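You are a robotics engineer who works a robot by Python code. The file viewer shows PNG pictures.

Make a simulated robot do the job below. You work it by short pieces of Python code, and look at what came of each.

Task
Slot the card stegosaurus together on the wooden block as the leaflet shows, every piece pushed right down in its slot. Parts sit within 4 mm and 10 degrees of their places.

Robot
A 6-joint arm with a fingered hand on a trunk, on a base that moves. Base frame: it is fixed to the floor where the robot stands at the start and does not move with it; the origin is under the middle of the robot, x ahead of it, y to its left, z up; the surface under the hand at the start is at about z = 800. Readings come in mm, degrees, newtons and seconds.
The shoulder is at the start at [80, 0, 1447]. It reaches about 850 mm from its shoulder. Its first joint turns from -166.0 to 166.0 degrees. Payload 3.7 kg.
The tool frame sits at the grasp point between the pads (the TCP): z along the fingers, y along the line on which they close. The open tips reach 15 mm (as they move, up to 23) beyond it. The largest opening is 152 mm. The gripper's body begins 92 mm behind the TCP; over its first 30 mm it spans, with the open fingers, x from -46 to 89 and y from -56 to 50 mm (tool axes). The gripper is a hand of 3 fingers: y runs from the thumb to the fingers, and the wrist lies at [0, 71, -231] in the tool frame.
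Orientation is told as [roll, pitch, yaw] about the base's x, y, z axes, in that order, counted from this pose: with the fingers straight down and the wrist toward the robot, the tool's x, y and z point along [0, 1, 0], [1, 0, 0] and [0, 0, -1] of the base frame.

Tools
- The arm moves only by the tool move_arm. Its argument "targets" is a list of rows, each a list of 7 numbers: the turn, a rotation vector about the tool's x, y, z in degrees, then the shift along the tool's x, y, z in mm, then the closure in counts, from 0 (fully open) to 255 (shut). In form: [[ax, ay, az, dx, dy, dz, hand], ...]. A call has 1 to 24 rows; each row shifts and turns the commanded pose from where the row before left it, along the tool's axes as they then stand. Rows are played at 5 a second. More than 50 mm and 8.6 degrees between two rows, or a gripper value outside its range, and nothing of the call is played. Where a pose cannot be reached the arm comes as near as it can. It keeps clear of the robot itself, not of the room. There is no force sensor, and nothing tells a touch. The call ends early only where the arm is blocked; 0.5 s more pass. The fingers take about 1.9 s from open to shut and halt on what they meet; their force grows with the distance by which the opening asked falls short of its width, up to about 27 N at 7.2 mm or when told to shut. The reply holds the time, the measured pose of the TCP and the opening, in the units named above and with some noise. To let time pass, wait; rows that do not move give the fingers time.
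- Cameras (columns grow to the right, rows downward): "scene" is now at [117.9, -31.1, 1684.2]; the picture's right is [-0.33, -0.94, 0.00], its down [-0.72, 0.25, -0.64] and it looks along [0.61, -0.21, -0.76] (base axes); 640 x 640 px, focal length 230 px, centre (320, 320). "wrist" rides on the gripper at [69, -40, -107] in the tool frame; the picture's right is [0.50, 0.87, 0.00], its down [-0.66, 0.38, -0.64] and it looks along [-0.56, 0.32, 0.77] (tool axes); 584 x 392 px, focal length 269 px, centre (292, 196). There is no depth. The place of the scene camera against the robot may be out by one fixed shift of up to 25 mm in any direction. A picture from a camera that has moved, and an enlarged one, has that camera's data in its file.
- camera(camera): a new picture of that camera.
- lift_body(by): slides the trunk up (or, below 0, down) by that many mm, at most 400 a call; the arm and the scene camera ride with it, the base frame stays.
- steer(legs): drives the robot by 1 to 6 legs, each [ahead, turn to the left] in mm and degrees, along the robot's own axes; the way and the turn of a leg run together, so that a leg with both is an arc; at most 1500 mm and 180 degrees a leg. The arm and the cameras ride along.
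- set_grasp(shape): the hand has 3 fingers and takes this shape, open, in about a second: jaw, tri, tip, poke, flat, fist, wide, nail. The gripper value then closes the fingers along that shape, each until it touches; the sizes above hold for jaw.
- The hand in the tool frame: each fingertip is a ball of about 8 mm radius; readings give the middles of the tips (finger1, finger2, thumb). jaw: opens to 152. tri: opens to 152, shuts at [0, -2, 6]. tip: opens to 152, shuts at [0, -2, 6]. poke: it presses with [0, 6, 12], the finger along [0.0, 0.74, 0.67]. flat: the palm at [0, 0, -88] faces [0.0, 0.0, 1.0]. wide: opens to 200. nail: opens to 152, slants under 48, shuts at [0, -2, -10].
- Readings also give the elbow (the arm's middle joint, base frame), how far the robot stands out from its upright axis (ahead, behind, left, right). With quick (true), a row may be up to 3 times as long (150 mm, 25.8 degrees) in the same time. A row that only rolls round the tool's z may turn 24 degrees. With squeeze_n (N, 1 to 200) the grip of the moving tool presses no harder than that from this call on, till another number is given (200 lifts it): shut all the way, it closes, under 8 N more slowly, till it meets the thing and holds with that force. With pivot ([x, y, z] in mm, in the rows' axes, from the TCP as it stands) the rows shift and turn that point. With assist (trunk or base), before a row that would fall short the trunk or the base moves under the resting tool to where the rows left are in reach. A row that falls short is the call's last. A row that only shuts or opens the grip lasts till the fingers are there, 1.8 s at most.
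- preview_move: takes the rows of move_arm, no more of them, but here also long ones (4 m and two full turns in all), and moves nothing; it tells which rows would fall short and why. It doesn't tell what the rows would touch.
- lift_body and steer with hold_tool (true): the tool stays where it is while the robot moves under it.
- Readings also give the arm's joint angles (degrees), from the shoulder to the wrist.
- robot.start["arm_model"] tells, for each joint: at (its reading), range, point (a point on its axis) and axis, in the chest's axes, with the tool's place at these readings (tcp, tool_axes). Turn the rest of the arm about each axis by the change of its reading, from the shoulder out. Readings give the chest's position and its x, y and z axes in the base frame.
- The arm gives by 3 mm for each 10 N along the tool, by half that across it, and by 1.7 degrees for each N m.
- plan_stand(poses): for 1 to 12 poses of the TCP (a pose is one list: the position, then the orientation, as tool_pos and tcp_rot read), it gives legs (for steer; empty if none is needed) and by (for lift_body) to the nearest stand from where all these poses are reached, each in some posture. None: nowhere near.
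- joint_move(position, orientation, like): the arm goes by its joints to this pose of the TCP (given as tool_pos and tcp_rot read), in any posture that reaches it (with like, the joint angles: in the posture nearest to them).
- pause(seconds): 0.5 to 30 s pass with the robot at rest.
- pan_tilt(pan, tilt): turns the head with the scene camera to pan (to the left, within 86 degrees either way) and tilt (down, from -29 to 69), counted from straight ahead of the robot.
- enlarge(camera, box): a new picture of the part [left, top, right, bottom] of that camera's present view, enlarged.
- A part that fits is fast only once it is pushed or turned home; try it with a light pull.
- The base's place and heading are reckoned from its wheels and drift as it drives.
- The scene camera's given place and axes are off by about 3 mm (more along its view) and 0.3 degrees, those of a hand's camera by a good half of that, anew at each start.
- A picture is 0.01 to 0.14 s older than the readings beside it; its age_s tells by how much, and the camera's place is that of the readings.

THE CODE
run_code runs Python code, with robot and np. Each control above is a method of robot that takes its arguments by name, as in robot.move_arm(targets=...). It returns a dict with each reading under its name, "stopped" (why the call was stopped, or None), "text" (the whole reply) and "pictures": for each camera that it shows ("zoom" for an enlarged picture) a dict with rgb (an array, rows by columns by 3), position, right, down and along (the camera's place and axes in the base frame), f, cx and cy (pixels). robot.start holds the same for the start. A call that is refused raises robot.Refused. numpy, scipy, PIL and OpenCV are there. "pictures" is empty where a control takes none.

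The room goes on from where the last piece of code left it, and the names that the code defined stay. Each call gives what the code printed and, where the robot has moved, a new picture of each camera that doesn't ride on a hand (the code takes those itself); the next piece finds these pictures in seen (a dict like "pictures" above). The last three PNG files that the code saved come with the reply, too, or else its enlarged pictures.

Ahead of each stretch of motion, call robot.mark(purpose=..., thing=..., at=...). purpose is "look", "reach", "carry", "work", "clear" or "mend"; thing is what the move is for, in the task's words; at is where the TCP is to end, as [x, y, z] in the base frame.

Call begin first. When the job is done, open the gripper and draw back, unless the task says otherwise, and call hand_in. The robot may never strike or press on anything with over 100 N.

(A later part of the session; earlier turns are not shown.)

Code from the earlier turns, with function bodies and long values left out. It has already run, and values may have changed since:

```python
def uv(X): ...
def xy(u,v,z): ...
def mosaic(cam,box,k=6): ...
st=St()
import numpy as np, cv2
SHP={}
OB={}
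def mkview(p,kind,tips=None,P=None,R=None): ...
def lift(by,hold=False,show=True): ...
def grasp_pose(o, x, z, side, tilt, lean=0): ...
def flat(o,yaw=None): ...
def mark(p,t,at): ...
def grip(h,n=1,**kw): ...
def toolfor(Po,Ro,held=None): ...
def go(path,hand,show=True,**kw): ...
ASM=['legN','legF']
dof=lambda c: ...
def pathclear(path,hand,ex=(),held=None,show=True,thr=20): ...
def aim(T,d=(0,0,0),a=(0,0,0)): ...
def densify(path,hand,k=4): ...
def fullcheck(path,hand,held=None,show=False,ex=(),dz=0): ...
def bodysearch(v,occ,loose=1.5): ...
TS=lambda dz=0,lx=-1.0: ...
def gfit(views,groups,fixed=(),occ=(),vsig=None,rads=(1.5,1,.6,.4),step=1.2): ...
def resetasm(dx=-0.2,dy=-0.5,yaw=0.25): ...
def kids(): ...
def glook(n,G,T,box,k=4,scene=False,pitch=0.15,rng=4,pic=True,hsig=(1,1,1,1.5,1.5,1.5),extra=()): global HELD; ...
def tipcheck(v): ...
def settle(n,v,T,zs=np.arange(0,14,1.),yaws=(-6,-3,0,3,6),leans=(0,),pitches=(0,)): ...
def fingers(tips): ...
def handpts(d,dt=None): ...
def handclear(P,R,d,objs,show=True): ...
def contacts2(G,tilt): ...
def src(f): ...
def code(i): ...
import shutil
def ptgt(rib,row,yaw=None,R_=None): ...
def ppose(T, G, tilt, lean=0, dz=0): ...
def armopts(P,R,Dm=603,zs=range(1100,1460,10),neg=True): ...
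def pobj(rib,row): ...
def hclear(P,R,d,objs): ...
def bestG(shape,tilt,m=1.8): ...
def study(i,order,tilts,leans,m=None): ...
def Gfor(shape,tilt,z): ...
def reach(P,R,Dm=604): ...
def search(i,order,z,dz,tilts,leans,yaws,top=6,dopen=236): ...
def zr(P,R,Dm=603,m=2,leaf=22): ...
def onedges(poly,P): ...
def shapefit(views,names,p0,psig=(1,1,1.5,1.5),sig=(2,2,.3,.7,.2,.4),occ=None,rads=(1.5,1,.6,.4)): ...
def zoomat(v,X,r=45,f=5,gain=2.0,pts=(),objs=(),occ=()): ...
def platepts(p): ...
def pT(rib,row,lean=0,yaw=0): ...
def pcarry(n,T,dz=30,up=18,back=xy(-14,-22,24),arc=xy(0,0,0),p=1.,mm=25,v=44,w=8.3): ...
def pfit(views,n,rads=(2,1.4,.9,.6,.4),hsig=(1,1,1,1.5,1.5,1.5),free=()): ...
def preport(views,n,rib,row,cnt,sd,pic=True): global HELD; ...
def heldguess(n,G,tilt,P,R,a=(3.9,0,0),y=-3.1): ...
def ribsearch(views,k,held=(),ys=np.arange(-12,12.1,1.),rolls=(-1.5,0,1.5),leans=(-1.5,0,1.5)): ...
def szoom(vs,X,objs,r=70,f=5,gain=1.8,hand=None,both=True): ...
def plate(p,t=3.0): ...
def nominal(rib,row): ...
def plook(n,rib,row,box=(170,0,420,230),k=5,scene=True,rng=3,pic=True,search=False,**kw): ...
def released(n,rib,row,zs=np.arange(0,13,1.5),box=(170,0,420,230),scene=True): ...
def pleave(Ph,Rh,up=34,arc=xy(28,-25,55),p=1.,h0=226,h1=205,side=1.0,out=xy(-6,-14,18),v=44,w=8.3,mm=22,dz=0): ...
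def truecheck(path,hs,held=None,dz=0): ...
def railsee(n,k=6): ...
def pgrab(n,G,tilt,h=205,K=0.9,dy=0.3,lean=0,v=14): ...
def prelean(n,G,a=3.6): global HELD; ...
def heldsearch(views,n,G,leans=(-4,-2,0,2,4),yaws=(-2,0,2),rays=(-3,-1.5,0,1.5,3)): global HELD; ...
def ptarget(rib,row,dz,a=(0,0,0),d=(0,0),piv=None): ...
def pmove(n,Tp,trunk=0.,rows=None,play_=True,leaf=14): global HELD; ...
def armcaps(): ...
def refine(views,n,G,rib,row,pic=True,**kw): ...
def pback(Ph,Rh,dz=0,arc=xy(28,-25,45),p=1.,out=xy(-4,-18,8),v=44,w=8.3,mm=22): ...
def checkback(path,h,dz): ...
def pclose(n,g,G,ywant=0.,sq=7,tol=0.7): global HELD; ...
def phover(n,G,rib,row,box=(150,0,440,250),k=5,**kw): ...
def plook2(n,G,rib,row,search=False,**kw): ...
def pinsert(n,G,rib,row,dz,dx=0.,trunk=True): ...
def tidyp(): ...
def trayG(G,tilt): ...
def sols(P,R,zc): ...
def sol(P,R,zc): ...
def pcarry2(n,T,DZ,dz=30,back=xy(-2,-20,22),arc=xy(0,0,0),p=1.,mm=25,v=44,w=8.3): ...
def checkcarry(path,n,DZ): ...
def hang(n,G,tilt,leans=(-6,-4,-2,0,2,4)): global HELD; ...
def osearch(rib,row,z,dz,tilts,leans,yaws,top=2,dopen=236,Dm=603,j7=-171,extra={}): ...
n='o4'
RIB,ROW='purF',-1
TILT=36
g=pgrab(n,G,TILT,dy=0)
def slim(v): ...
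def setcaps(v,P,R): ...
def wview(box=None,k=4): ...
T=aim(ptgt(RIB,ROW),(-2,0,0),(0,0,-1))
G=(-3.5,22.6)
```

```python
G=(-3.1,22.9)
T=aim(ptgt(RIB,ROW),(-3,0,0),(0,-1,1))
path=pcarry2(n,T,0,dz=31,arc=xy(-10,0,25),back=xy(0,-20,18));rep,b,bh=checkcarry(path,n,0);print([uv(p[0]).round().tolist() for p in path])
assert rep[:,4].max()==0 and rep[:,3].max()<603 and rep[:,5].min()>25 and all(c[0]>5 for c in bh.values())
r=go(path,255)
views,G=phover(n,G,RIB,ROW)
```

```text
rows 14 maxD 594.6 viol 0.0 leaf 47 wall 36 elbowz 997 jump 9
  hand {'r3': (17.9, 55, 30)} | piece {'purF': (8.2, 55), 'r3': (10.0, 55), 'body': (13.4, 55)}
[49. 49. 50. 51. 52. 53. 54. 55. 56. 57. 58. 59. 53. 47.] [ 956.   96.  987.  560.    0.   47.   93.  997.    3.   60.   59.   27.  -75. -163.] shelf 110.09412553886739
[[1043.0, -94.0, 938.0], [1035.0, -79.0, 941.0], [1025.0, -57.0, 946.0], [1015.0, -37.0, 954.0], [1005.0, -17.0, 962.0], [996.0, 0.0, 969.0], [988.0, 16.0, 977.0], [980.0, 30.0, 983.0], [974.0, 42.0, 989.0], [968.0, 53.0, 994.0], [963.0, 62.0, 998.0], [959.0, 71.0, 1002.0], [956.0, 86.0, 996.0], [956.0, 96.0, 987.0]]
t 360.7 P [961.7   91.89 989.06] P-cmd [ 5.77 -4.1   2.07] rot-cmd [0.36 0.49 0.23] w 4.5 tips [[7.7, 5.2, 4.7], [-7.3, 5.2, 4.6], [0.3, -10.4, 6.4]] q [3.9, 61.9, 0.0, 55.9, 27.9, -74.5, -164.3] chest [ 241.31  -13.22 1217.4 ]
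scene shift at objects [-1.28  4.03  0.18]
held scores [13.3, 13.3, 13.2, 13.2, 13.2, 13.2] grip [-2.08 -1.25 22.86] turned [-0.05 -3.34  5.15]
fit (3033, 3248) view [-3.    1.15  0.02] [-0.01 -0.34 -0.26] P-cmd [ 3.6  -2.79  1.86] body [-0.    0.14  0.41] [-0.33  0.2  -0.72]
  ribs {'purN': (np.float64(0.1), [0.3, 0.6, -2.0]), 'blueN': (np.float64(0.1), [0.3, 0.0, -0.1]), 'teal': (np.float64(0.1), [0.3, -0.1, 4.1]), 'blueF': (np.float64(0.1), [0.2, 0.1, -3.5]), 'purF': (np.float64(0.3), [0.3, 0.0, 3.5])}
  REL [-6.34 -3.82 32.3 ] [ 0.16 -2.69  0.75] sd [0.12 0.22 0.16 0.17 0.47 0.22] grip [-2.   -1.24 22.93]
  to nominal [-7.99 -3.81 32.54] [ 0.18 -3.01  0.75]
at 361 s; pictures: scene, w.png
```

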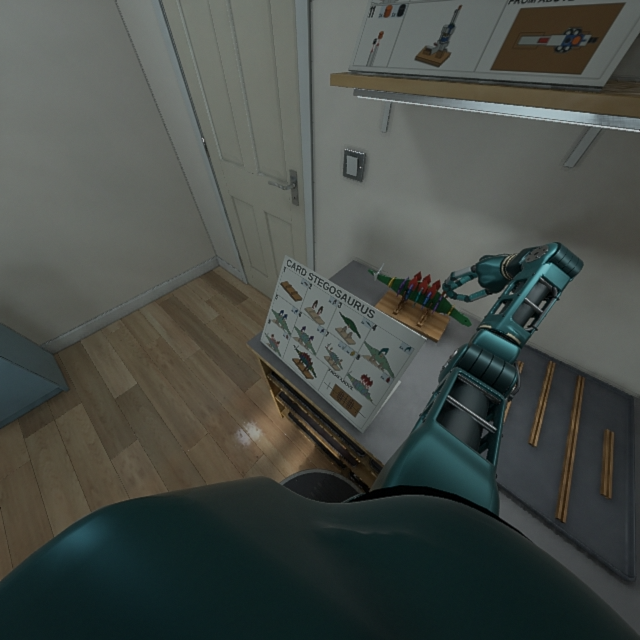

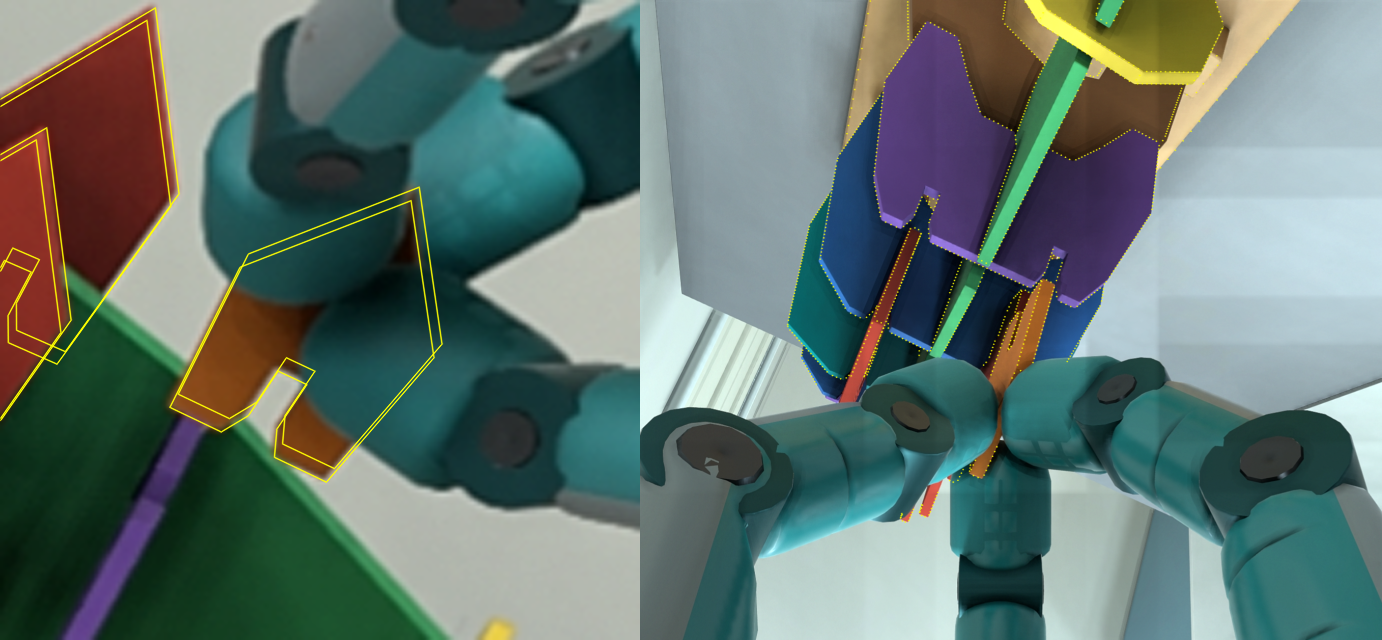

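```python
for dz in (4,5,6,7): print(dz,[hclear(*toolfor(*ptarget(RIB,ROW,dz,(0,-1,1))),d_,{k:OB[k] for k in ASM}) for d_ in (8.5,dof(234))])
pmove(n,ptarget(RIB,ROW,15.,(0,-1,1),d=(0,0)))
views=plook2(n,G,RIB,ROW)
```

```text
4 [(0.5, 'purF', 0), (1.1, 'body', 60)]
5 [(1.3, 'purF', 0), (1.9, 'body', 60)]
6 [(2.2, 'purF', 0), (2.8, 'body', 60)]
7 [(3.1, 'purF', 0), (3.3, 'r3', 30)]
  rows 5 maxD 557.2 viol 0.0 leaf 40 wall 97 elbowz 986 jump 0
  shift [ -4.08   7.04 -17.14] turn 1.7 end: D 561 margin 7.7 leaf 42 hand (8.9, 'r3', 30)
t 362.2 P [955.64  99.51 971.84] P-cmd [ 3.79 -3.52  1.98] rot-cmd [0.58 0.6  0.31] w 4.5 tips [[7.7, 5.2, 4.7], [-7.3, 5.2, 4.6], [0.3, -10.4, 6.4]] q [2.7, 59.6, 0.0, 57.6, 26.5, -73.7, -164.7] chest [ 241.41  -13.2  1217.4 ]
scene shift at objects [-0.84  3.96  0.43]
fit (2984, 3194) view [-0.8   0.55 -0.29] [ 0.08 -0.48 -0.14] P-cmd [ 3.69 -2.81  1.56] body [-0.04  0.2   0.44] [-0.33  0.17 -0.69]
  ribs {'purN': (np.float64(0.0), [0.3, 0.6, -2.0]), 'blueN': (np.float64(0.0), [0.2, 0.1, -0.1]), 'teal': (np.float64(0.1), [0.3, -0.1, 4.2]), 'blueF': (np.float64(0.2), [0.2, 0.1, -3.4]), 'purF': (np.float64(0.3), [0.3, -0.0, 3.4])}
  REL [ 0.39 -0.07 14.46] [-0.02 -1.21  0.94] sd [0.12 0.18 0.16 0.16 0.35 0.2 ] grip [-2.23 -1.29 23.15]
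  to nominal [-1.14 -0.06 14.79] [-0.02 -1.51  0.94]
at 362 s; pictures: scene, w.png
```

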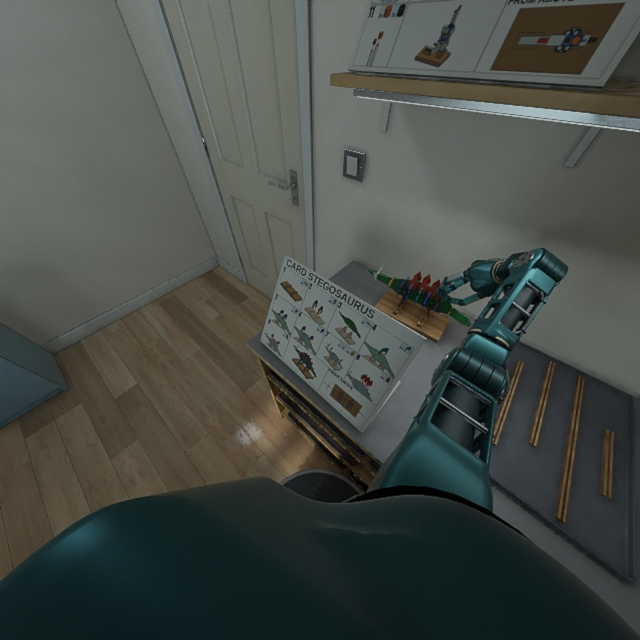

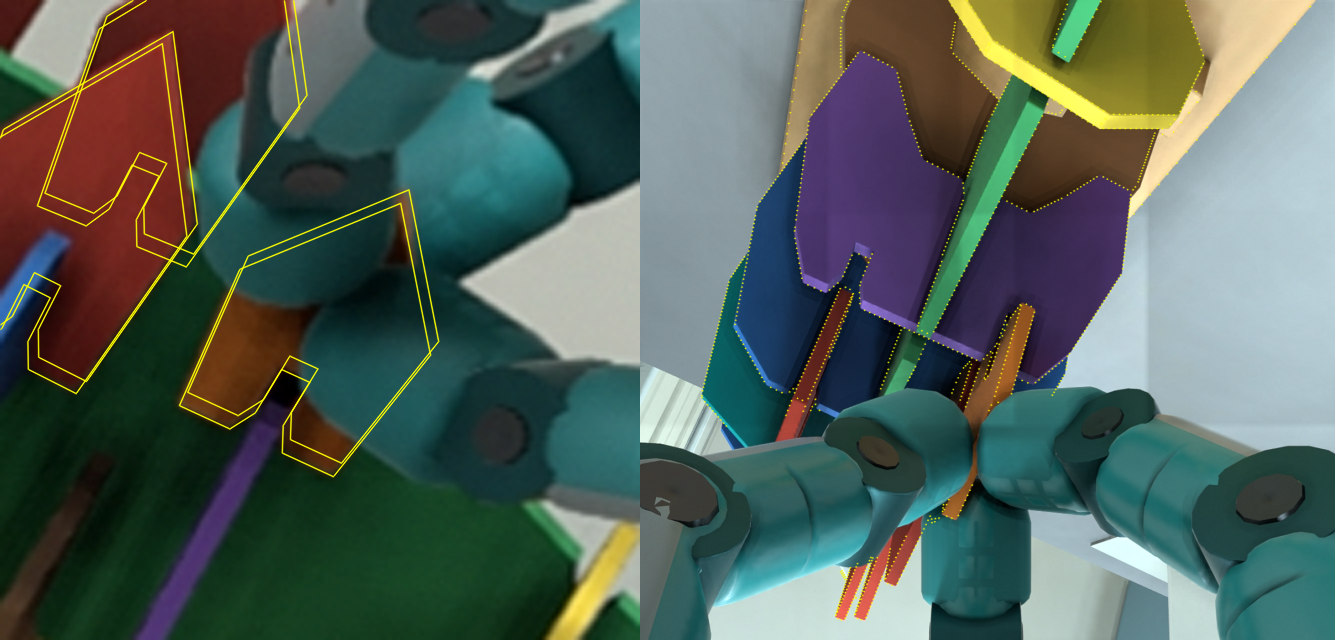

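```python
views,ok=pinsert(n,G,RIB,ROW,5.2,dx=0.5);print(ok)
if ok:
    shutil.copy('w.png','w0.png');mark('clear','orange plate',st.Pc+[0,0,45]);r=grip(234);views=released(n,RIB,ROW)
```

```text
rows 1 maxD 557.0 viol 0.0 leaf 40 wall 97 elbowz 986 jump 0
  shift [-0.03  0.13  0.  ] turn 0.0 end: D 562 margin 7.5 leaf 42 hand (1.6, 'purF', 0)
t 363.1 P [956.61  99.05 962.91] P-cmd [ 4.77 -3.97  2.31] rot-cmd [0.87 0.53 0.24] w 3.9 tips [[7.7, 5.2, 4.7], [-7.8, 5.1, 6.3], [0.3, -10.4, 6.4]] q [2.7, 59.4, 0.0, 57.6, 26.5, -73.6, -164.8] chest [ 241.65  -13.87 1210.  ]
scene shift at objects [-0.62  4.06  0.25]
fit (2854, 3077) view [-1.9   1.09 -0.51] [-0.17 -0.47 -0.05] P-cmd [ 3.38 -2.99  1.15] body [-0.07  0.28  0.46] [-0.34  0.15 -0.66]
  ribs {'purN': (np.float64(0.0), [0.3, 0.6, -2.0]), 'blueN': (np.float64(0.0), [0.2, 0.2, -0.2]), 'teal': (np.float64(0.2), [0.3, -0.2, 4.2]), 'blueF': (np.float64(0.2), [0.2, 0.1, -3.4]), 'purF': (np.float64(0.2), [0.2, 0.0, 4.0])}
  REL [0.14 0.1  4.69] [-0.16 -1.    0.85] sd [0.12 0.18 0.18 0.17 0.36 0.29] grip [-2.18 -1.27 23.39]
  to nominal [-1.36  0.17  4.87] [-0.13 -1.22  0.85]
True
t 364.0 P [956.71  98.98 962.53] P-cmd [ 4.87 -4.05  1.94] rot-cmd [0.87 0.56 0.24] w 12.2 tips [[11.0, 6.2, 5.1], [-11.7, 6.4, 6.2], [0.5, -13.9, 5.7]] q [2.7, 59.4, 0.0, 57.6, 26.5, -73.5, -164.8] chest [ 241.87  -13.92 1210.  ]
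scene shift at objects [-0.67  3.98  0.25]
fit (2808, 3027) view [-1.73  0.74 -0.98] [ 0.05 -0.45  0.01] P-cmd [ 3.49 -3.27  0.77] body [-0.04  0.29  0.44] [-0.4   0.14 -0.58]
  ribs {'purN': (np.float64(0.0), [0.3, 0.6, -2.0]), 'blueN': (np.float64(-0.0), [0.2, 0.2, -0.2]), 'teal': (np.float64(0.2), [0.2, -0.2, 4.3]), 'blueF': (np.float64(0.3), [0.1, 0.1, -3.4]), 'purF': (np.float64(0.4), [0.4, -1.4, 3.4])}
scores [11.3, 11.3, 11.3, 11.3] o4 REL [ 0.04  0.11 -0.32] [-0.22  0.5   4.2 ] to nominal [-1.28  0.29 -0.33] [-1.63  0.13  4.19]
at 364 s; pictures: scene, w0.png, w.png, s.png
```

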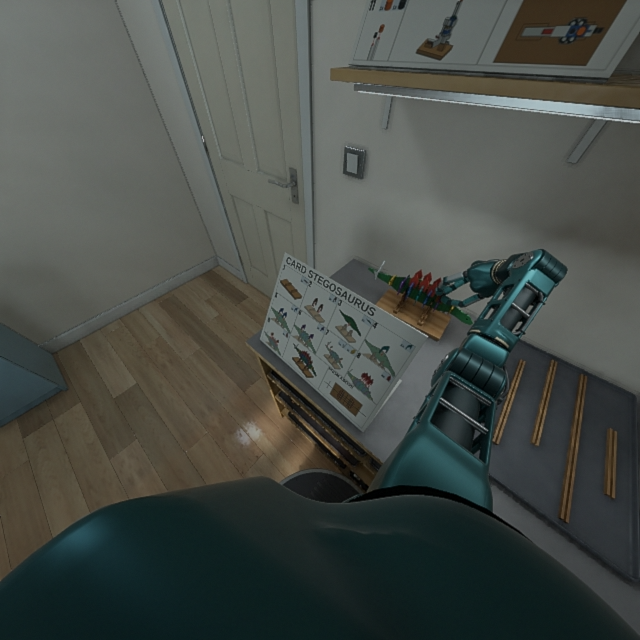

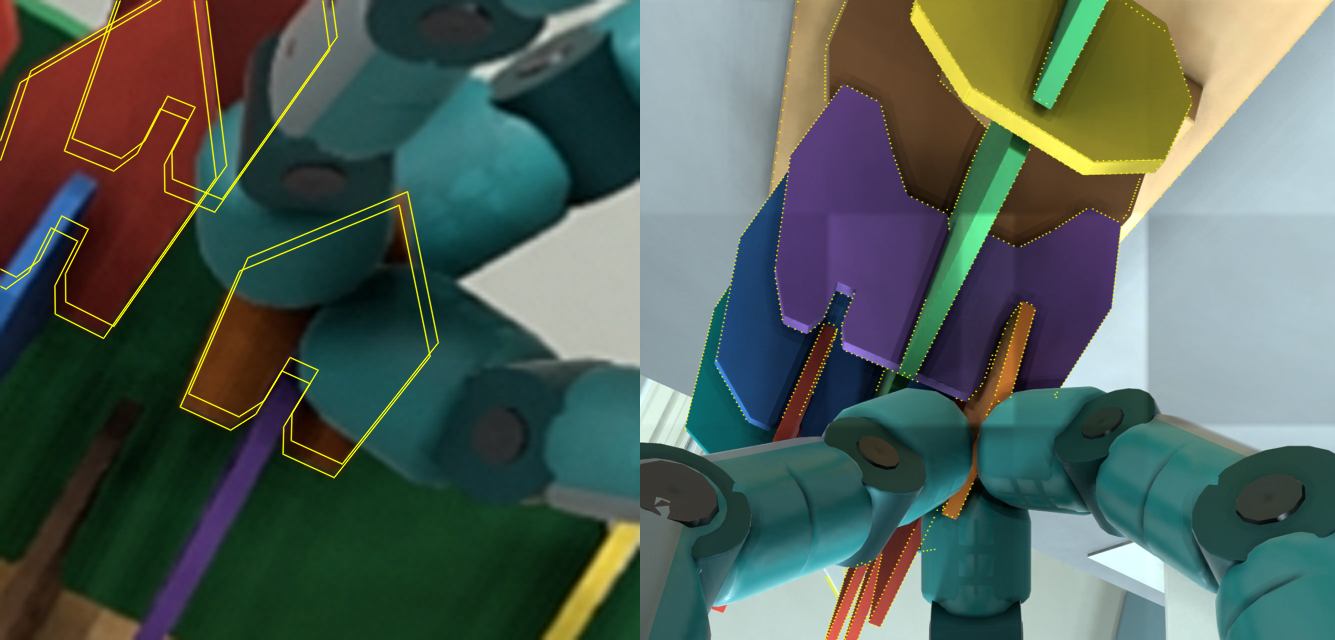

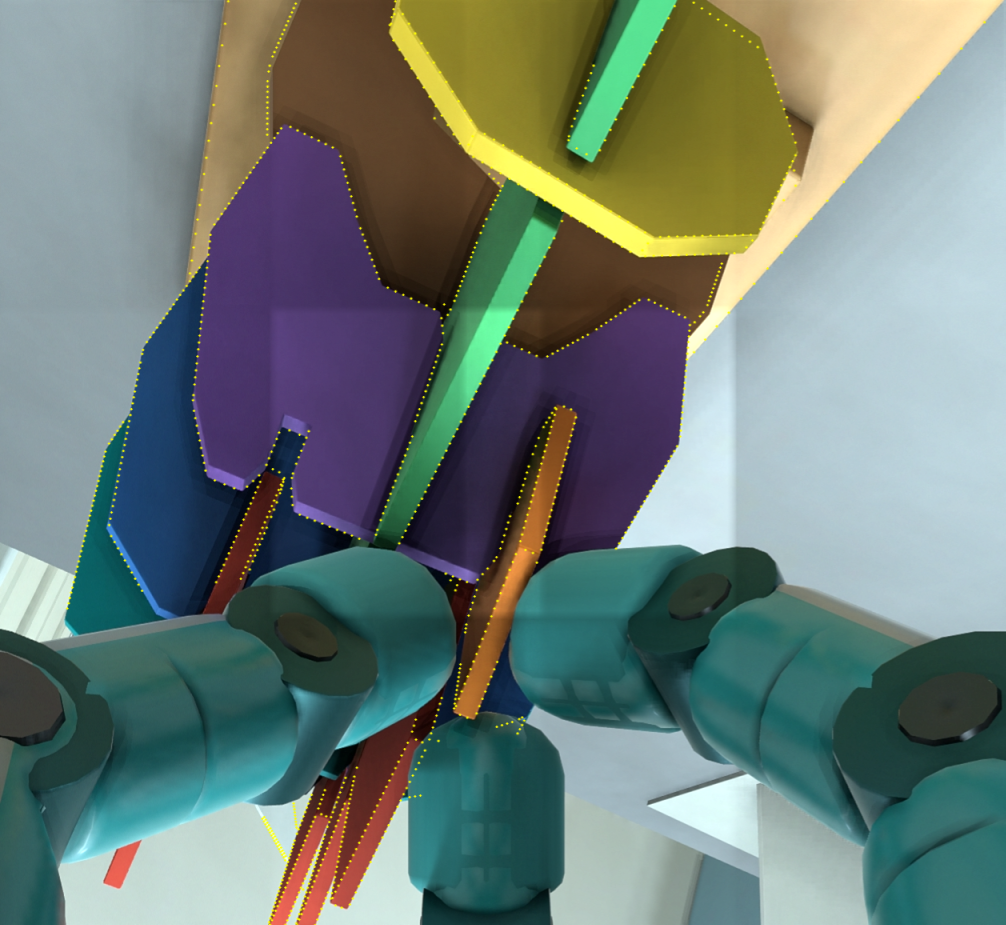

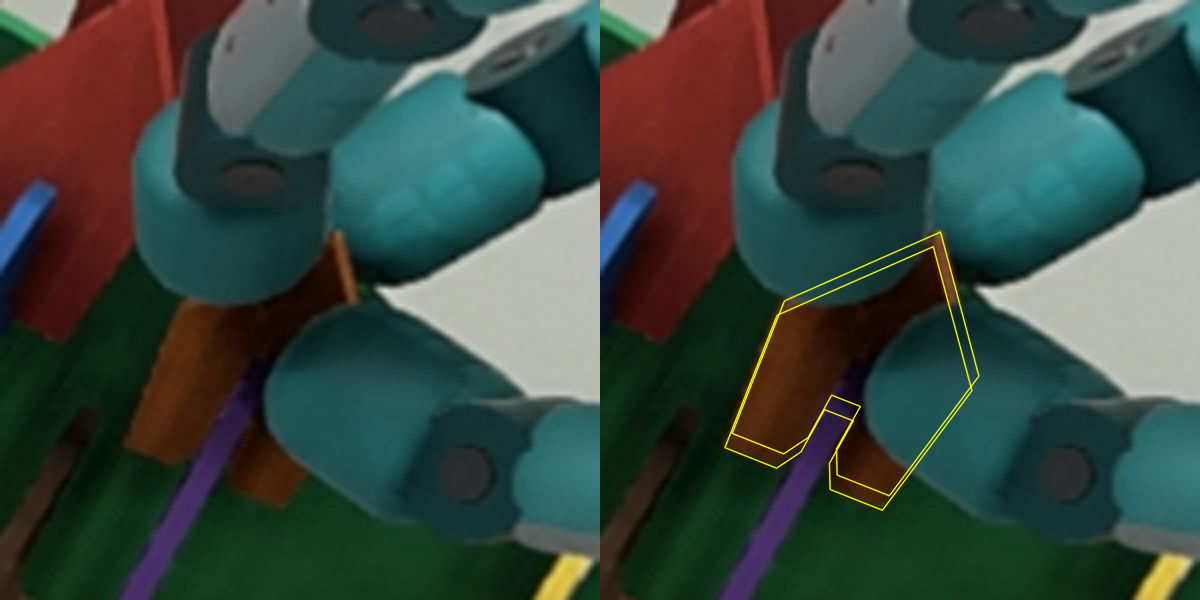

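```python
tidyp();objs={k:OB[k] for k in ASM}
n='o3';o=OB[n];o.P=xy(972.6,-108.8,814);RIB,ROW='purF',1
for t in (22,26,30):
    Gt=(Gfor(SHP['orange'],t,23.3)[1],23.3)
    for y in (0,-4):
        P,R=ppose(aim(ptgt(RIB,ROW),a=(0,0,y)),Gt,t,0.5,7);print(t,Gt,y,sol(P,R,1205),hclear(P,R,8.5,objs),hclear(P,R,dof(235),objs))
TILT=26;Gt=(-2.75,23.3);G=(Gt[0]-1.0,Gt[1]+0.8)
Pg,Rg_=grasp_pose(flat(o),*G,1,TILT);Ph=Pg+xy(-3,0,30)-0.7*(st.P-st.Pc)
path,hs=pleave(Ph,Rg_,arc=xy(0,0,15),out=xy(-2,-16,6),up=28,h0=230,side=.7);rep,b,bh=truecheck(path,hs);print(np.round(rep[:,5]),hs,[uv(p[0]).round().tolist() for p in path],sol(Pg,Rg_,st.chest[2]))
```

```text
22 (np.float64(-2.5), 23.3) 0 (np.float64(589.3), 24, np.float64(-172.6), 42) (2.8, 'r6', 30) (2.9, 'r6', 30)
22 (np.float64(-2.5), 23.3) -4 (np.float64(583.2), 19, np.float64(-167.4), 46) (2.0, 'r6', 30) (1.9, 'r6', 30)
26 (np.float64(-2.75), 23.3) 0 (np.float64(590.2), 32, np.float64(-173.2), 41) (3.1, 'body', 0) (2.6, 'body', 0)
26 (np.float64(-2.75), 23.3) -4 (np.float64(582.8), 27, np.float64(-167.7), 46) (2.6, 'r6', 30) (2.1, 'body', 0)
30 (np.float64(-3.25), 23.3) 0 (np.float64(591.6), 40, np.float64(-174.0), 40) (2.6, 'body', 0) (1.9, 'body', 0)
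30 (np.float64(-3.25), 23.3) -4 (np.float64(583.1), 36, np.float64(-168.1), 46) (2.1, 'body', 0) (1.4, 'body', 0)
  rows 15 maxD 555.0 viol 0.0 leaf 40 wall 98 elbowz 933 jump 6
  hand {'o4': (2.2, 0, 0), 'r3': (4.0, 0, 30), 'body': (5.3, 0, 60), 'purF': (7.2, 0, 0), 'r6': (15.0, 0, 60), 'blueF': (15.5, 0, 30), 'o2': (18.8, 59, 0)} | piece 
[40. 48. 49. 49. 48. 48. 48. 47. 47. 47. 47. 46. 46. 46. 46.] [230, 230, 230, 205, 205, 205, 205, 205, 205, 205, 205, 205, 205, 205, 205] [[951.0, 103.0, 974.0], [950.0, 86.0, 990.0], [950.0, 73.0, 982.0], [951.0, 61.0, 973.0], [952.0, 48.0, 964.0], [954.0, 35.0, 955.0], [955.0, 21.0, 946.0], [957.0, 5.0, 937.0], [959.0, -11.0, 928.0], [960.0, -29.0, 919.0], [961.0, -48.0, 911.0], [962.0, -68.0, 904.0], [961.0, -88.0, 898.0], [961.0, -102.0, 886.0], [961.0, -103.0, 873.0]] (np.float64(566.7), 48, np.float64(-84.9), 56)
at 364 s; pictures: none, as the robot has not moved
```

```python
path,hs=pleave(Ph,Rg_,arc=xy(-5,0,38),out=xy(-2,-16,8),up=28,h0=230,side=.7,p=1.1);rep,b,bh=truecheck(path,hs)
p,h=densify(path,hs);b2,_=pathclear(p[12:],h[12:],thr=40)
assert rep[:,5].min()>28 and rep[:,4].max()==0 and all(c[0]>14 for c in b2.values())
mark('reach','orange plate',Pg)
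r=go(path,hs)
g=railsee(n)
g=pgrab(n,G,TILT,dy=0)
```

```text
rows 15 maxD 555.0 viol 0.0 leaf 40 wall 98 elbowz 933 jump 7
  hand {'o4': (2.2, 0, 0), 'r3': (4.0, 0, 30), 'body': (5.2, 0, 60), 'purF': (7.2, 0, 0), 'r6': (15.0, 0, 60), 'blueF': (15.5, 0, 30), 'o2': (18.8, 59, 0)} | piece 
  hand {'o2': (18.8, 47, 0)} | piece 
t 367.5 P [ 964.57 -106.17  871.43] P-cmd [ 3.79 -3.36 -1.52] rot-cmd [0.3  0.36 0.24] w 28.6 tips [[20.5, 11.5, 6.3], [-19.9, 12.9, 7.4], [-0.3, -22.6, 5.7]] q [3.9, 50.8, 0.0, 59.7, -38.7, -84.4, -88.9] chest [ 241.95  -13.81 1210.1 ]
o3 [ 972.44 -108.76  814.72] rot [ 0.02  0.03 -0.25] sd [0.77 0.25 0.69 0.14 0.19 0.23] [(0, 104, 112)]
grip point [-5.29 -1.07 51.28] P-cmd [ 3.79 -3.36 -1.52]
  rows 2 maxD 562.6 viol 0.0 leaf 46 wall 111 elbowz 927 jump 2
  hand {'o2': (7.6, 1, 0), 'o3': (7.7, 1, 0), 'floor': (14.4, 1, 0)} | piece 
o3 [ 973.14 -108.82  813.4 ] rot [-0.11  0.05 -0.03] sd [0.85 0.28 0.57 0.14 0.2  0.24] [(0, 100, 107)]
grip point [-3.88 -0.93 23.58] P-cmd [ 4.01 -4.01 -3.18]
at 368 s; pictures: scene, w.png
```

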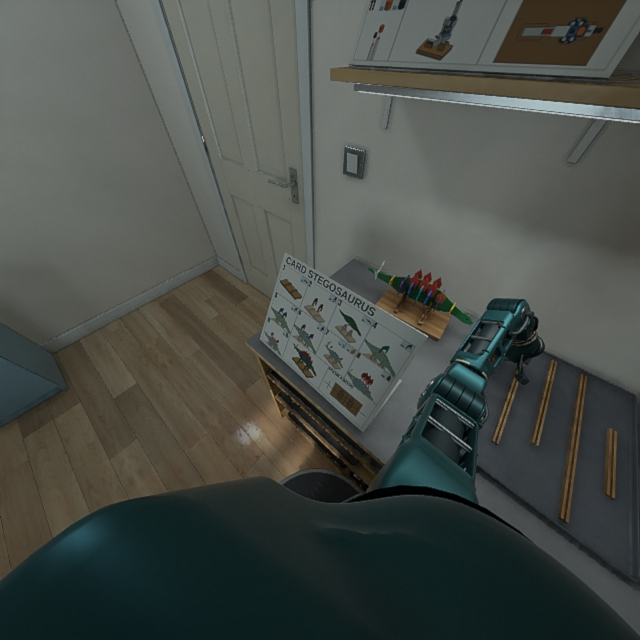

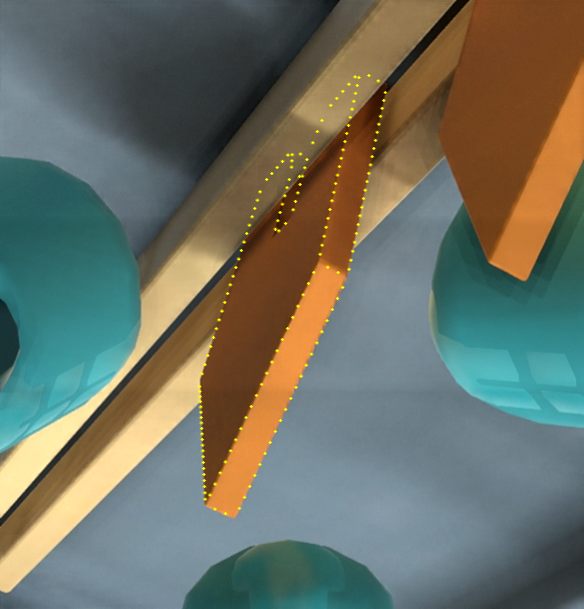

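```python
G=pclose(n,g,(-3.9,24.5),ywant=-0.6,tol=0.5);print(G)
```

```text
trim [0.   0.   0.92]
t 370.1 P [ 967.05 -104.89  845.84] P-cmd [ 4.4  -2.85 -0.66] rot-cmd [0.33 0.42 0.39] w 3.3 tips [[6.5, 4.5, 4.8], [-7.1, 3.8, 6.0], [0.5, -11.3, 6.1]] q [3.8, 50.0, 0.0, 55.8, -39.0, -80.8, -85.9] chest [ 241.77  -13.95 1210.  ]
scores [4.21, 4.18, 3.28] grip in tool [ 0.09 -3.06  6.06] turned [-0.21 -0.05  1.32]
grip point [-3.83 -0.65 24.58] [-0.32 -0.    1.29]
(np.float64(-1.957086178524813), np.float64(23.382584298941094))
at 370 s; pictures: scene, w.png
```

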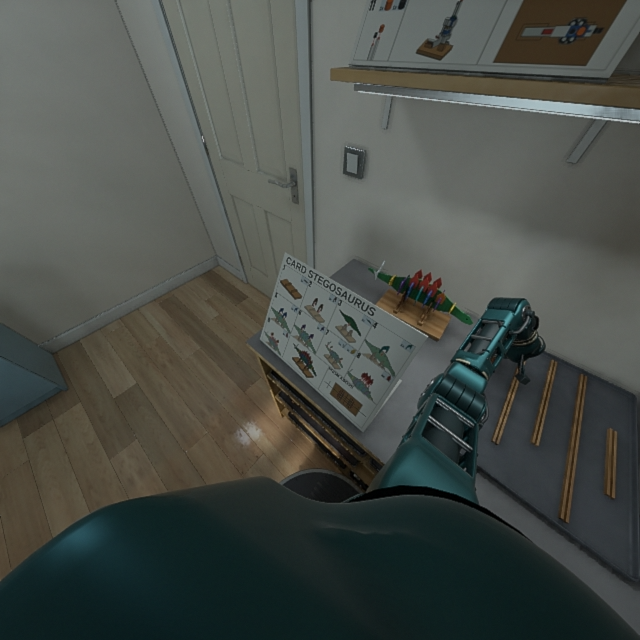

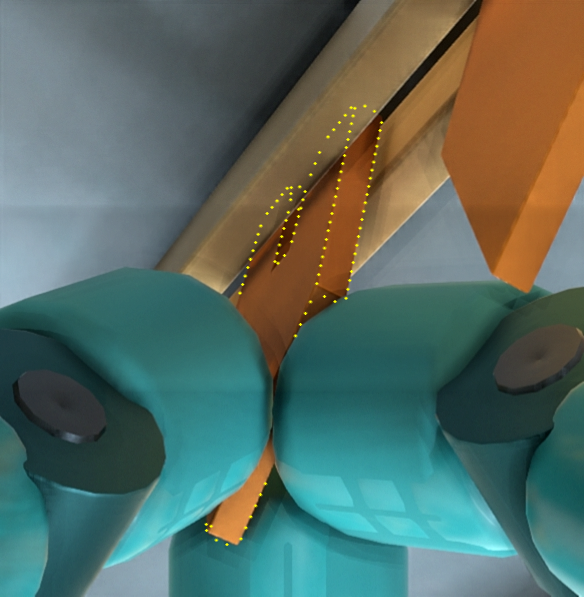

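```python
prelean(n,G,0.5);off=0.7*(st.P-st.Pc)
T=aim(ptgt(RIB,ROW),(-2.5,0,0),(0,0,-2.8));Tc=(T[0]-off,T[1])
path=pcarry(n,Tc,dz=31,arc=xy(0,0,40),back=xy(0,-20,18));rep,b,bh=fullcheck(path,255,held=n);print(np.round(rep[:,5]),np.round(rep[-1]),[uv(p[0]).round().tolist() for p in path])
assert rep[:,4].max()==0 and rep[:,3].max()<603 and rep[:,5].min()>24 and all(c[0]>5 for c in bh.values())
mark('carry','orange plate',toolfor(*T)[0]+[0,0,7])
r=go(path,255)
views,G=phover(n,G,RIB,ROW,yaws=(-2,0,2,4,6))
```

```text
rows 15 maxD 582.5 viol 0.0 leaf 29 wall 67 elbowz 931 jump 7
  hand {'o2': (11.2, 0, 7), 'r6': (12.2, 59, 30), 'r3': (17.2, 59, 30)} | piece {'r6': (3.7, 59), 'purF': (7.5, 59), 'body': (10.9, 59), 'o2': (13.2, 0), 'blueF': (15.8, 59)}
[46. 45. 45. 44. 44. 43. 42. 42. 41. 41. 41. 42. 42. 35. 29.] [ 982.  104.  989.  582.    0.   29.   67. 1033.   -0.   68.   47.   19.  -70. -167.] [[963.0, -102.0, 860.0], [964.0, -96.0, 887.0], [966.0, -76.0, 903.0], [968.0, -57.0, 917.0], [969.0, -39.0, 931.0], [970.0, -21.0, 945.0], [971.0, -5.0, 957.0], [972.0, 11.0, 969.0], [972.0, 25.0, 978.0], [973.0, 39.0, 986.0], [975.0, 52.0, 993.0], [977.0, 64.0, 998.0], [980.0, 77.0, 1003.0], [982.0, 94.0, 998.0], [982.0, 104.0, 989.0]]
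Traceback (most recent call last):
  File "code302", line 4, in <module>
    assert rep[:,4].max()==0 and rep[:,3].max()<603 and rep[:,5].min()>24 and all(c[0]>5 for c in bh.values())
           ^^^^^^^^^^^^^^^^^^^^^^^^^^^^^^^^^^^^^^^^^^^^^^^^^^^^^^^^^^^^^^^^^^^^^^^^^^^^^^^^^^^^^^^^^^^^^^^^^^^
AssertionError
at 370 s; pictures: none, as the robot has not moved
```

```python
T=aim(ptgt(RIB,ROW),(-5,0,0),(0,0,-2.8));Tc=(T[0]-off,T[1])
path=pcarry(n,Tc,dz=31,arc=xy(0,0,40),back=xy(0,-20,18));rep,b,bh=fullcheck(path,255,held=n)
assert rep[:,4].max()==0 and rep[:,3].max()<603 and rep[:,5].min()>24 and all(c[0]>5 for c in bh.values())
mark('carry','orange plate',toolfor(*T)[0]+[0,0,7])
r=go(path,255)
views,G=phover(n,G,RIB,ROW,yaws=(-2,0,2,4,6))
```

```text
rows 15 maxD 582.5 viol 0.0 leaf 30 wall 67 elbowz 931 jump 7
  hand {'o2': (11.2, 0, 7), 'r6': (14.1, 59, 30), 'r3': (19.0, 59, 30)} | piece {'r6': (6.2, 59), 'purF': (7.6, 59), 'body': (11.0, 59), 'o2': (13.2, 0), 'blueF': (18.3, 59)}
t 373.6 P [988.14  97.57 988.72] P-cmd [ 5.78 -3.87 -0.1 ] rot-cmd [0.21 0.4  0.29] w 3.6 tips [[6.5, 4.3, 6.3], [-7.1, 3.8, 6.0], [0.5, -11.3, 6.1]] q [0.3, 70.5, 0.0, 42.0, 20.0, -68.9, -168.5] chest [ 241.95  -13.81 1210.1 ]
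scene shift at objects [-0.5   4.13 -0.15]
held scores [14.2, 14.2, 14.2, 14.2, 14.2, 9.3] grip [-2.59 -0.45 24.07] turned [-0.94 -2.62  0.76]
fit (3344, 3549) view [-2.93  2.01  1.56] [-0.06 -0.37 -0.15] P-cmd [ 3.56 -1.84  1.11] body [-0.01  0.16  0.48] [-0.34  0.19 -0.68]
  ribs {'purN': (np.float64(0.1), [0.3, 0.7, -2.0]), 'blueN': (np.float64(-0.0), [0.2, 0.4, -0.1]), 'teal': (np.float64(0.0), [0.3, -0.1, 4.0]), 'blueF': (np.float64(-0.1), [0.1, 0.3, -3.5]), 'purF': (np.float64(0.1), [0.1, -1.5, 3.4])}
  REL [-3.38 -1.51 31.36] [-0.66 -3.37 -2.7 ] sd [0.12 0.19 0.15 0.18 0.35 0.23] grip [-2.25 -0.37 24.12]
  to nominal [-2.84 -0.5  31.89] [-2.11 -3.6  -2.66]
at 374 s; pictures: scene, w.png
```

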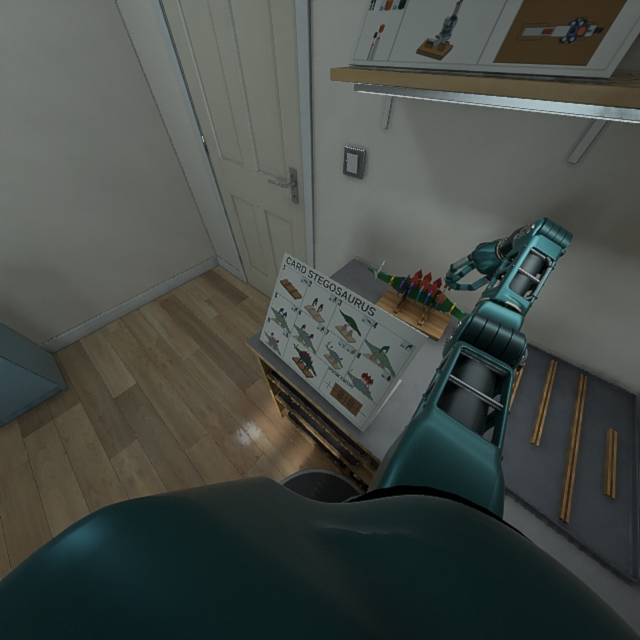

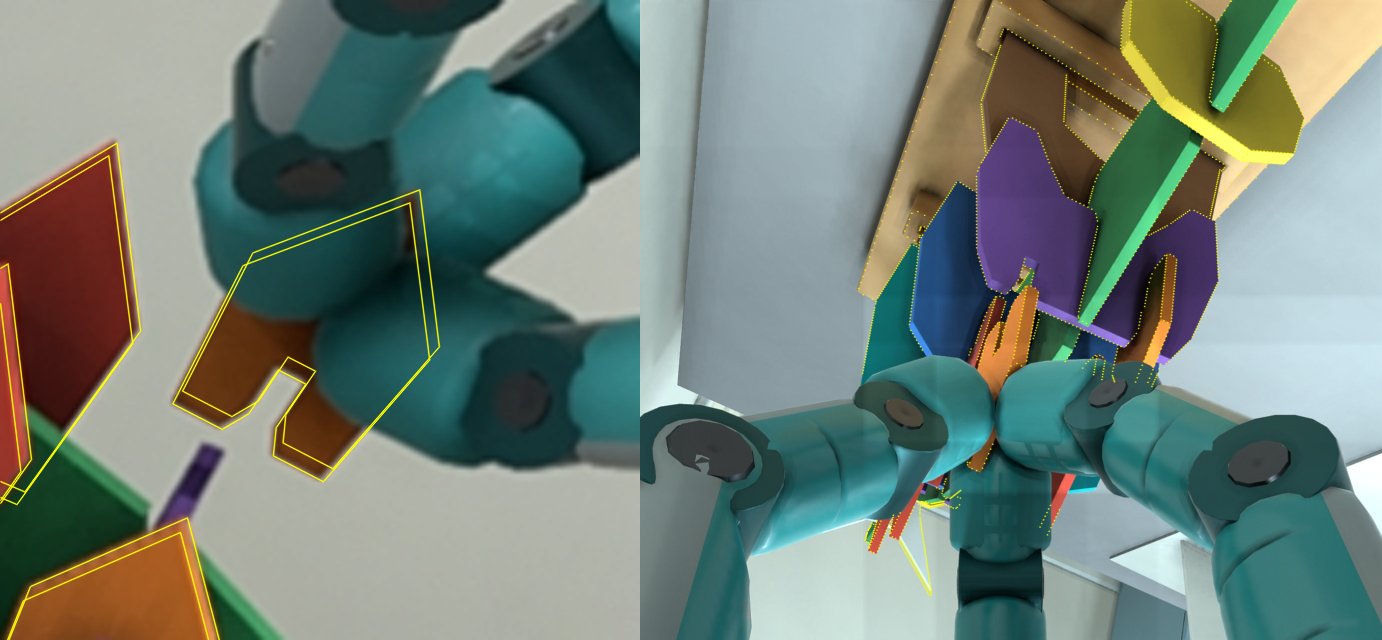

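```python
A=(-0.5,-1.6,-2.4)
for dz in (5,6,7,8): print(dz,[hclear(*toolfor(*ptarget(RIB,ROW,dz,A,d=(-.3,0))),d_,{k:OB[k] for k in ASM}) for d_ in (8.5,dof(235))])
pmove(n,ptarget(RIB,ROW,14.5,A,d=(-0.3,0)))
views=plook2(n,G,RIB,ROW)
```

```text
5 [(2.2, 'r6', 30), (1.8, 'r6', 30)]
6 [(2.6, 'r6', 30), (2.1, 'r6', 30)]
7 [(2.9, 'r6', 30), (2.3, 'r6', 30)]
8 [(3.3, 'r6', 30), (2.6, 'r6', 30)]
  rows 5 maxD 583.0 viol 0.0 leaf 23 wall 68 elbowz 1027 jump 0
  shift [ -1.02   3.94 -16.7 ] turn 1.8 end: D 587 margin 3.6 leaf 26 hand (6.2, 'r6', 30)
t 375.1 P [985.74 102.91 972.66] P-cmd [ 4.39 -2.48  0.55] rot-cmd [0.41 0.38 0.02] w 3.6 tips [[6.5, 4.3, 6.3], [-7.1, 3.8, 6.0], [0.5, -11.3, 6.1]] q [-0.8, 69.0, 0.0, 42.2, 18.1, -67.6, -168.5] chest [ 241.99  -14.   1210.  ]
scene shift at objects [-0.74  3.99  0.3 ]
fit (3181, 3412) view [-1.04  1.13  0.5 ] [-0.18 -0.15 -0.03] P-cmd [ 3.59 -1.54  0.61] body [-0.06  0.58  0.65] [-0.08  0.19 -0.61]
  ribs {'purN': (np.float64(-0.1), [0.3, 0.6, -2.0]), 'blueN': (np.float64(-0.1), [0.2, 0.4, -0.1]), 'teal': (np.float64(0.1), [0.3, 0.0, 4.0]), 'blueF': (np.float64(-0.1), [0.1, 0.4, -3.4]), 'purF': (np.float64(0.2), [0.2, -1.4, 3.3])}
  REL [ 0.33 -0.1  13.81] [-0.85 -2.17 -2.75] sd [0.13 0.17 0.19 0.17 0.33 0.23] grip [-2.23 -0.4  24.14]
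  to nominal [ 0.85  0.44 14.41] [-2.27 -2.41 -2.73]
at 375 s; pictures: scene, w.png
```

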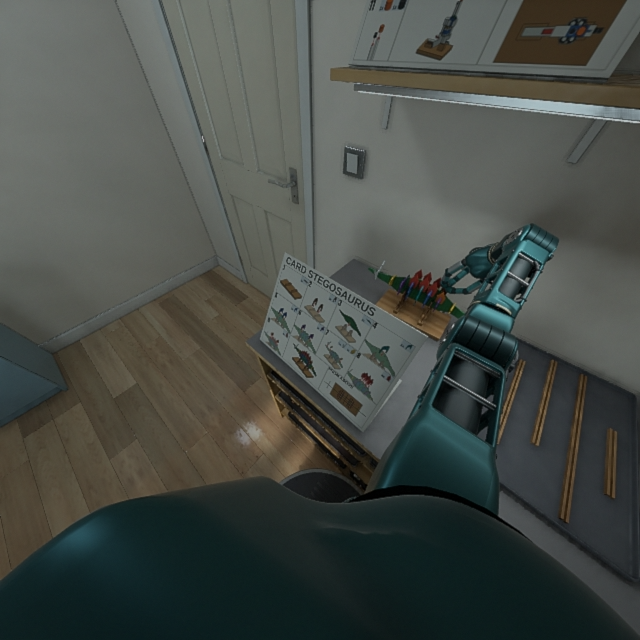

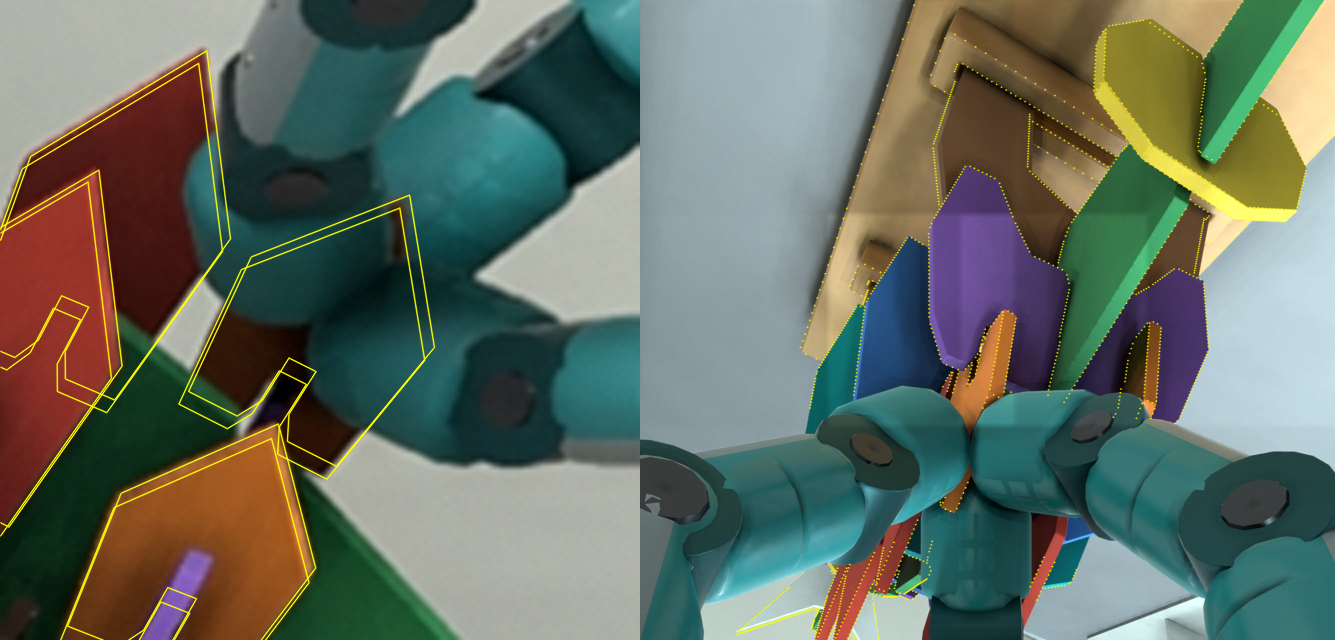

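```python
views,ok=pinsert(n,G,RIB,ROW,5.5,dx=-0.6);print(ok)
if ok:
    shutil.copy('w.png','w0.png');mark('clear','orange plate',st.Pc+[0,0,45]);r=grip(235);views=released(n,RIB,ROW)
```

```text
rows 1 maxD 583.1 viol 0.0 leaf 24 wall 68 elbowz 1027 jump 0
  shift [ 0.16 -0.92 -0.  ] turn 0.0 end: D 587 margin 3.6 leaf 25 hand (3.2, 'body', 0)
t 376.7 P [986.47 102.72 964.52] P-cmd [ 4.97 -1.75  0.72] rot-cmd [0.39 0.38 0.08] w 3.8 tips [[6.5, 4.3, 6.3], [-7.1, 3.8, 6.0], [0.5, -11.3, 6.1]] q [-0.7, 69.1, 0.0, 41.7, 18.2, -67.3, -168.8] chest [ 242.5  -14.  1201.4]
scene shift at objects [-1.17  4.01  0.47]
fit (3046, 3271) view [-1.78  0.43  0.83] [-0.18 -0.17 -0.06] P-cmd [ 3.5 -1.5  1.1] body [-0.07  0.6   0.73] [-0.13  0.18 -0.63]
  ribs {'purN': (np.float64(-0.1), [0.3, 0.6, -2.0]), 'blueN': (np.float64(-0.1), [0.2, 0.2, -0.1]), 'teal': (np.float64(0.1), [0.2, 0.1, 4.0]), 'blueF': (np.float64(-0.1), [0.1, 0.3, -3.4]), 'purF': (np.float64(0.0), [0.1, -1.4, 0.9])}
  REL [-0.09  0.16  6.1 ] [-0.64 -2.   -2.86] sd [0.19 0.18 0.23 0.18 0.34 0.32] grip [-2.14 -0.4  24.13]
  to nominal [-0.18  0.43  6.5 ] [-2.01 -2.15 -2.84]
True
t 378.1 P [986.59 102.63 964.22] P-cmd [ 5.08 -1.83  0.42] rot-cmd [0.38 0.39 0.08] w 12.1 tips [[12.1, 6.2, 6.4], [-11.3, 7.0, 6.0], [-0.4, -14.0, 5.9]] q [-0.7, 69.0, 0.0, 41.7, 18.2, -67.3, -168.8] chest [ 242.69  -13.96 1201.4 ]
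scene shift at objects [-1.15  3.97  0.44]
fit (3022, 3250) view [-1.85  0.5   0.98] [-0.2  -0.19 -0.07] P-cmd [ 3.59 -1.53  0.9 ] body [-0.08  0.64  0.78] [-0.13  0.2  -0.62]
  ribs {'purN': (np.float64(-0.1), [0.3, 0.5, -2.0]), 'blueN': (np.float64(-0.1), [0.2, 0.1, -0.1]), 'teal': (np.float64(0.1), [0.3, 0.1, 4.1]), 'blueF': (np.float64(0.0), [0.1, 0.2, -3.5]), 'purF': (np.float64(0.1), [0.2, -0.0, 1.2])}
scores [10.3, 10.3, 10.3, 10.2] o3 REL [-0.16  0.16 -0.18] [-0.69  0.76 -1.73] to nominal [-0.15  0.08 -0.09] [-0.71  0.61 -1.73]
at 378 s; pictures: scene, w0.png, w.png, s.png
```

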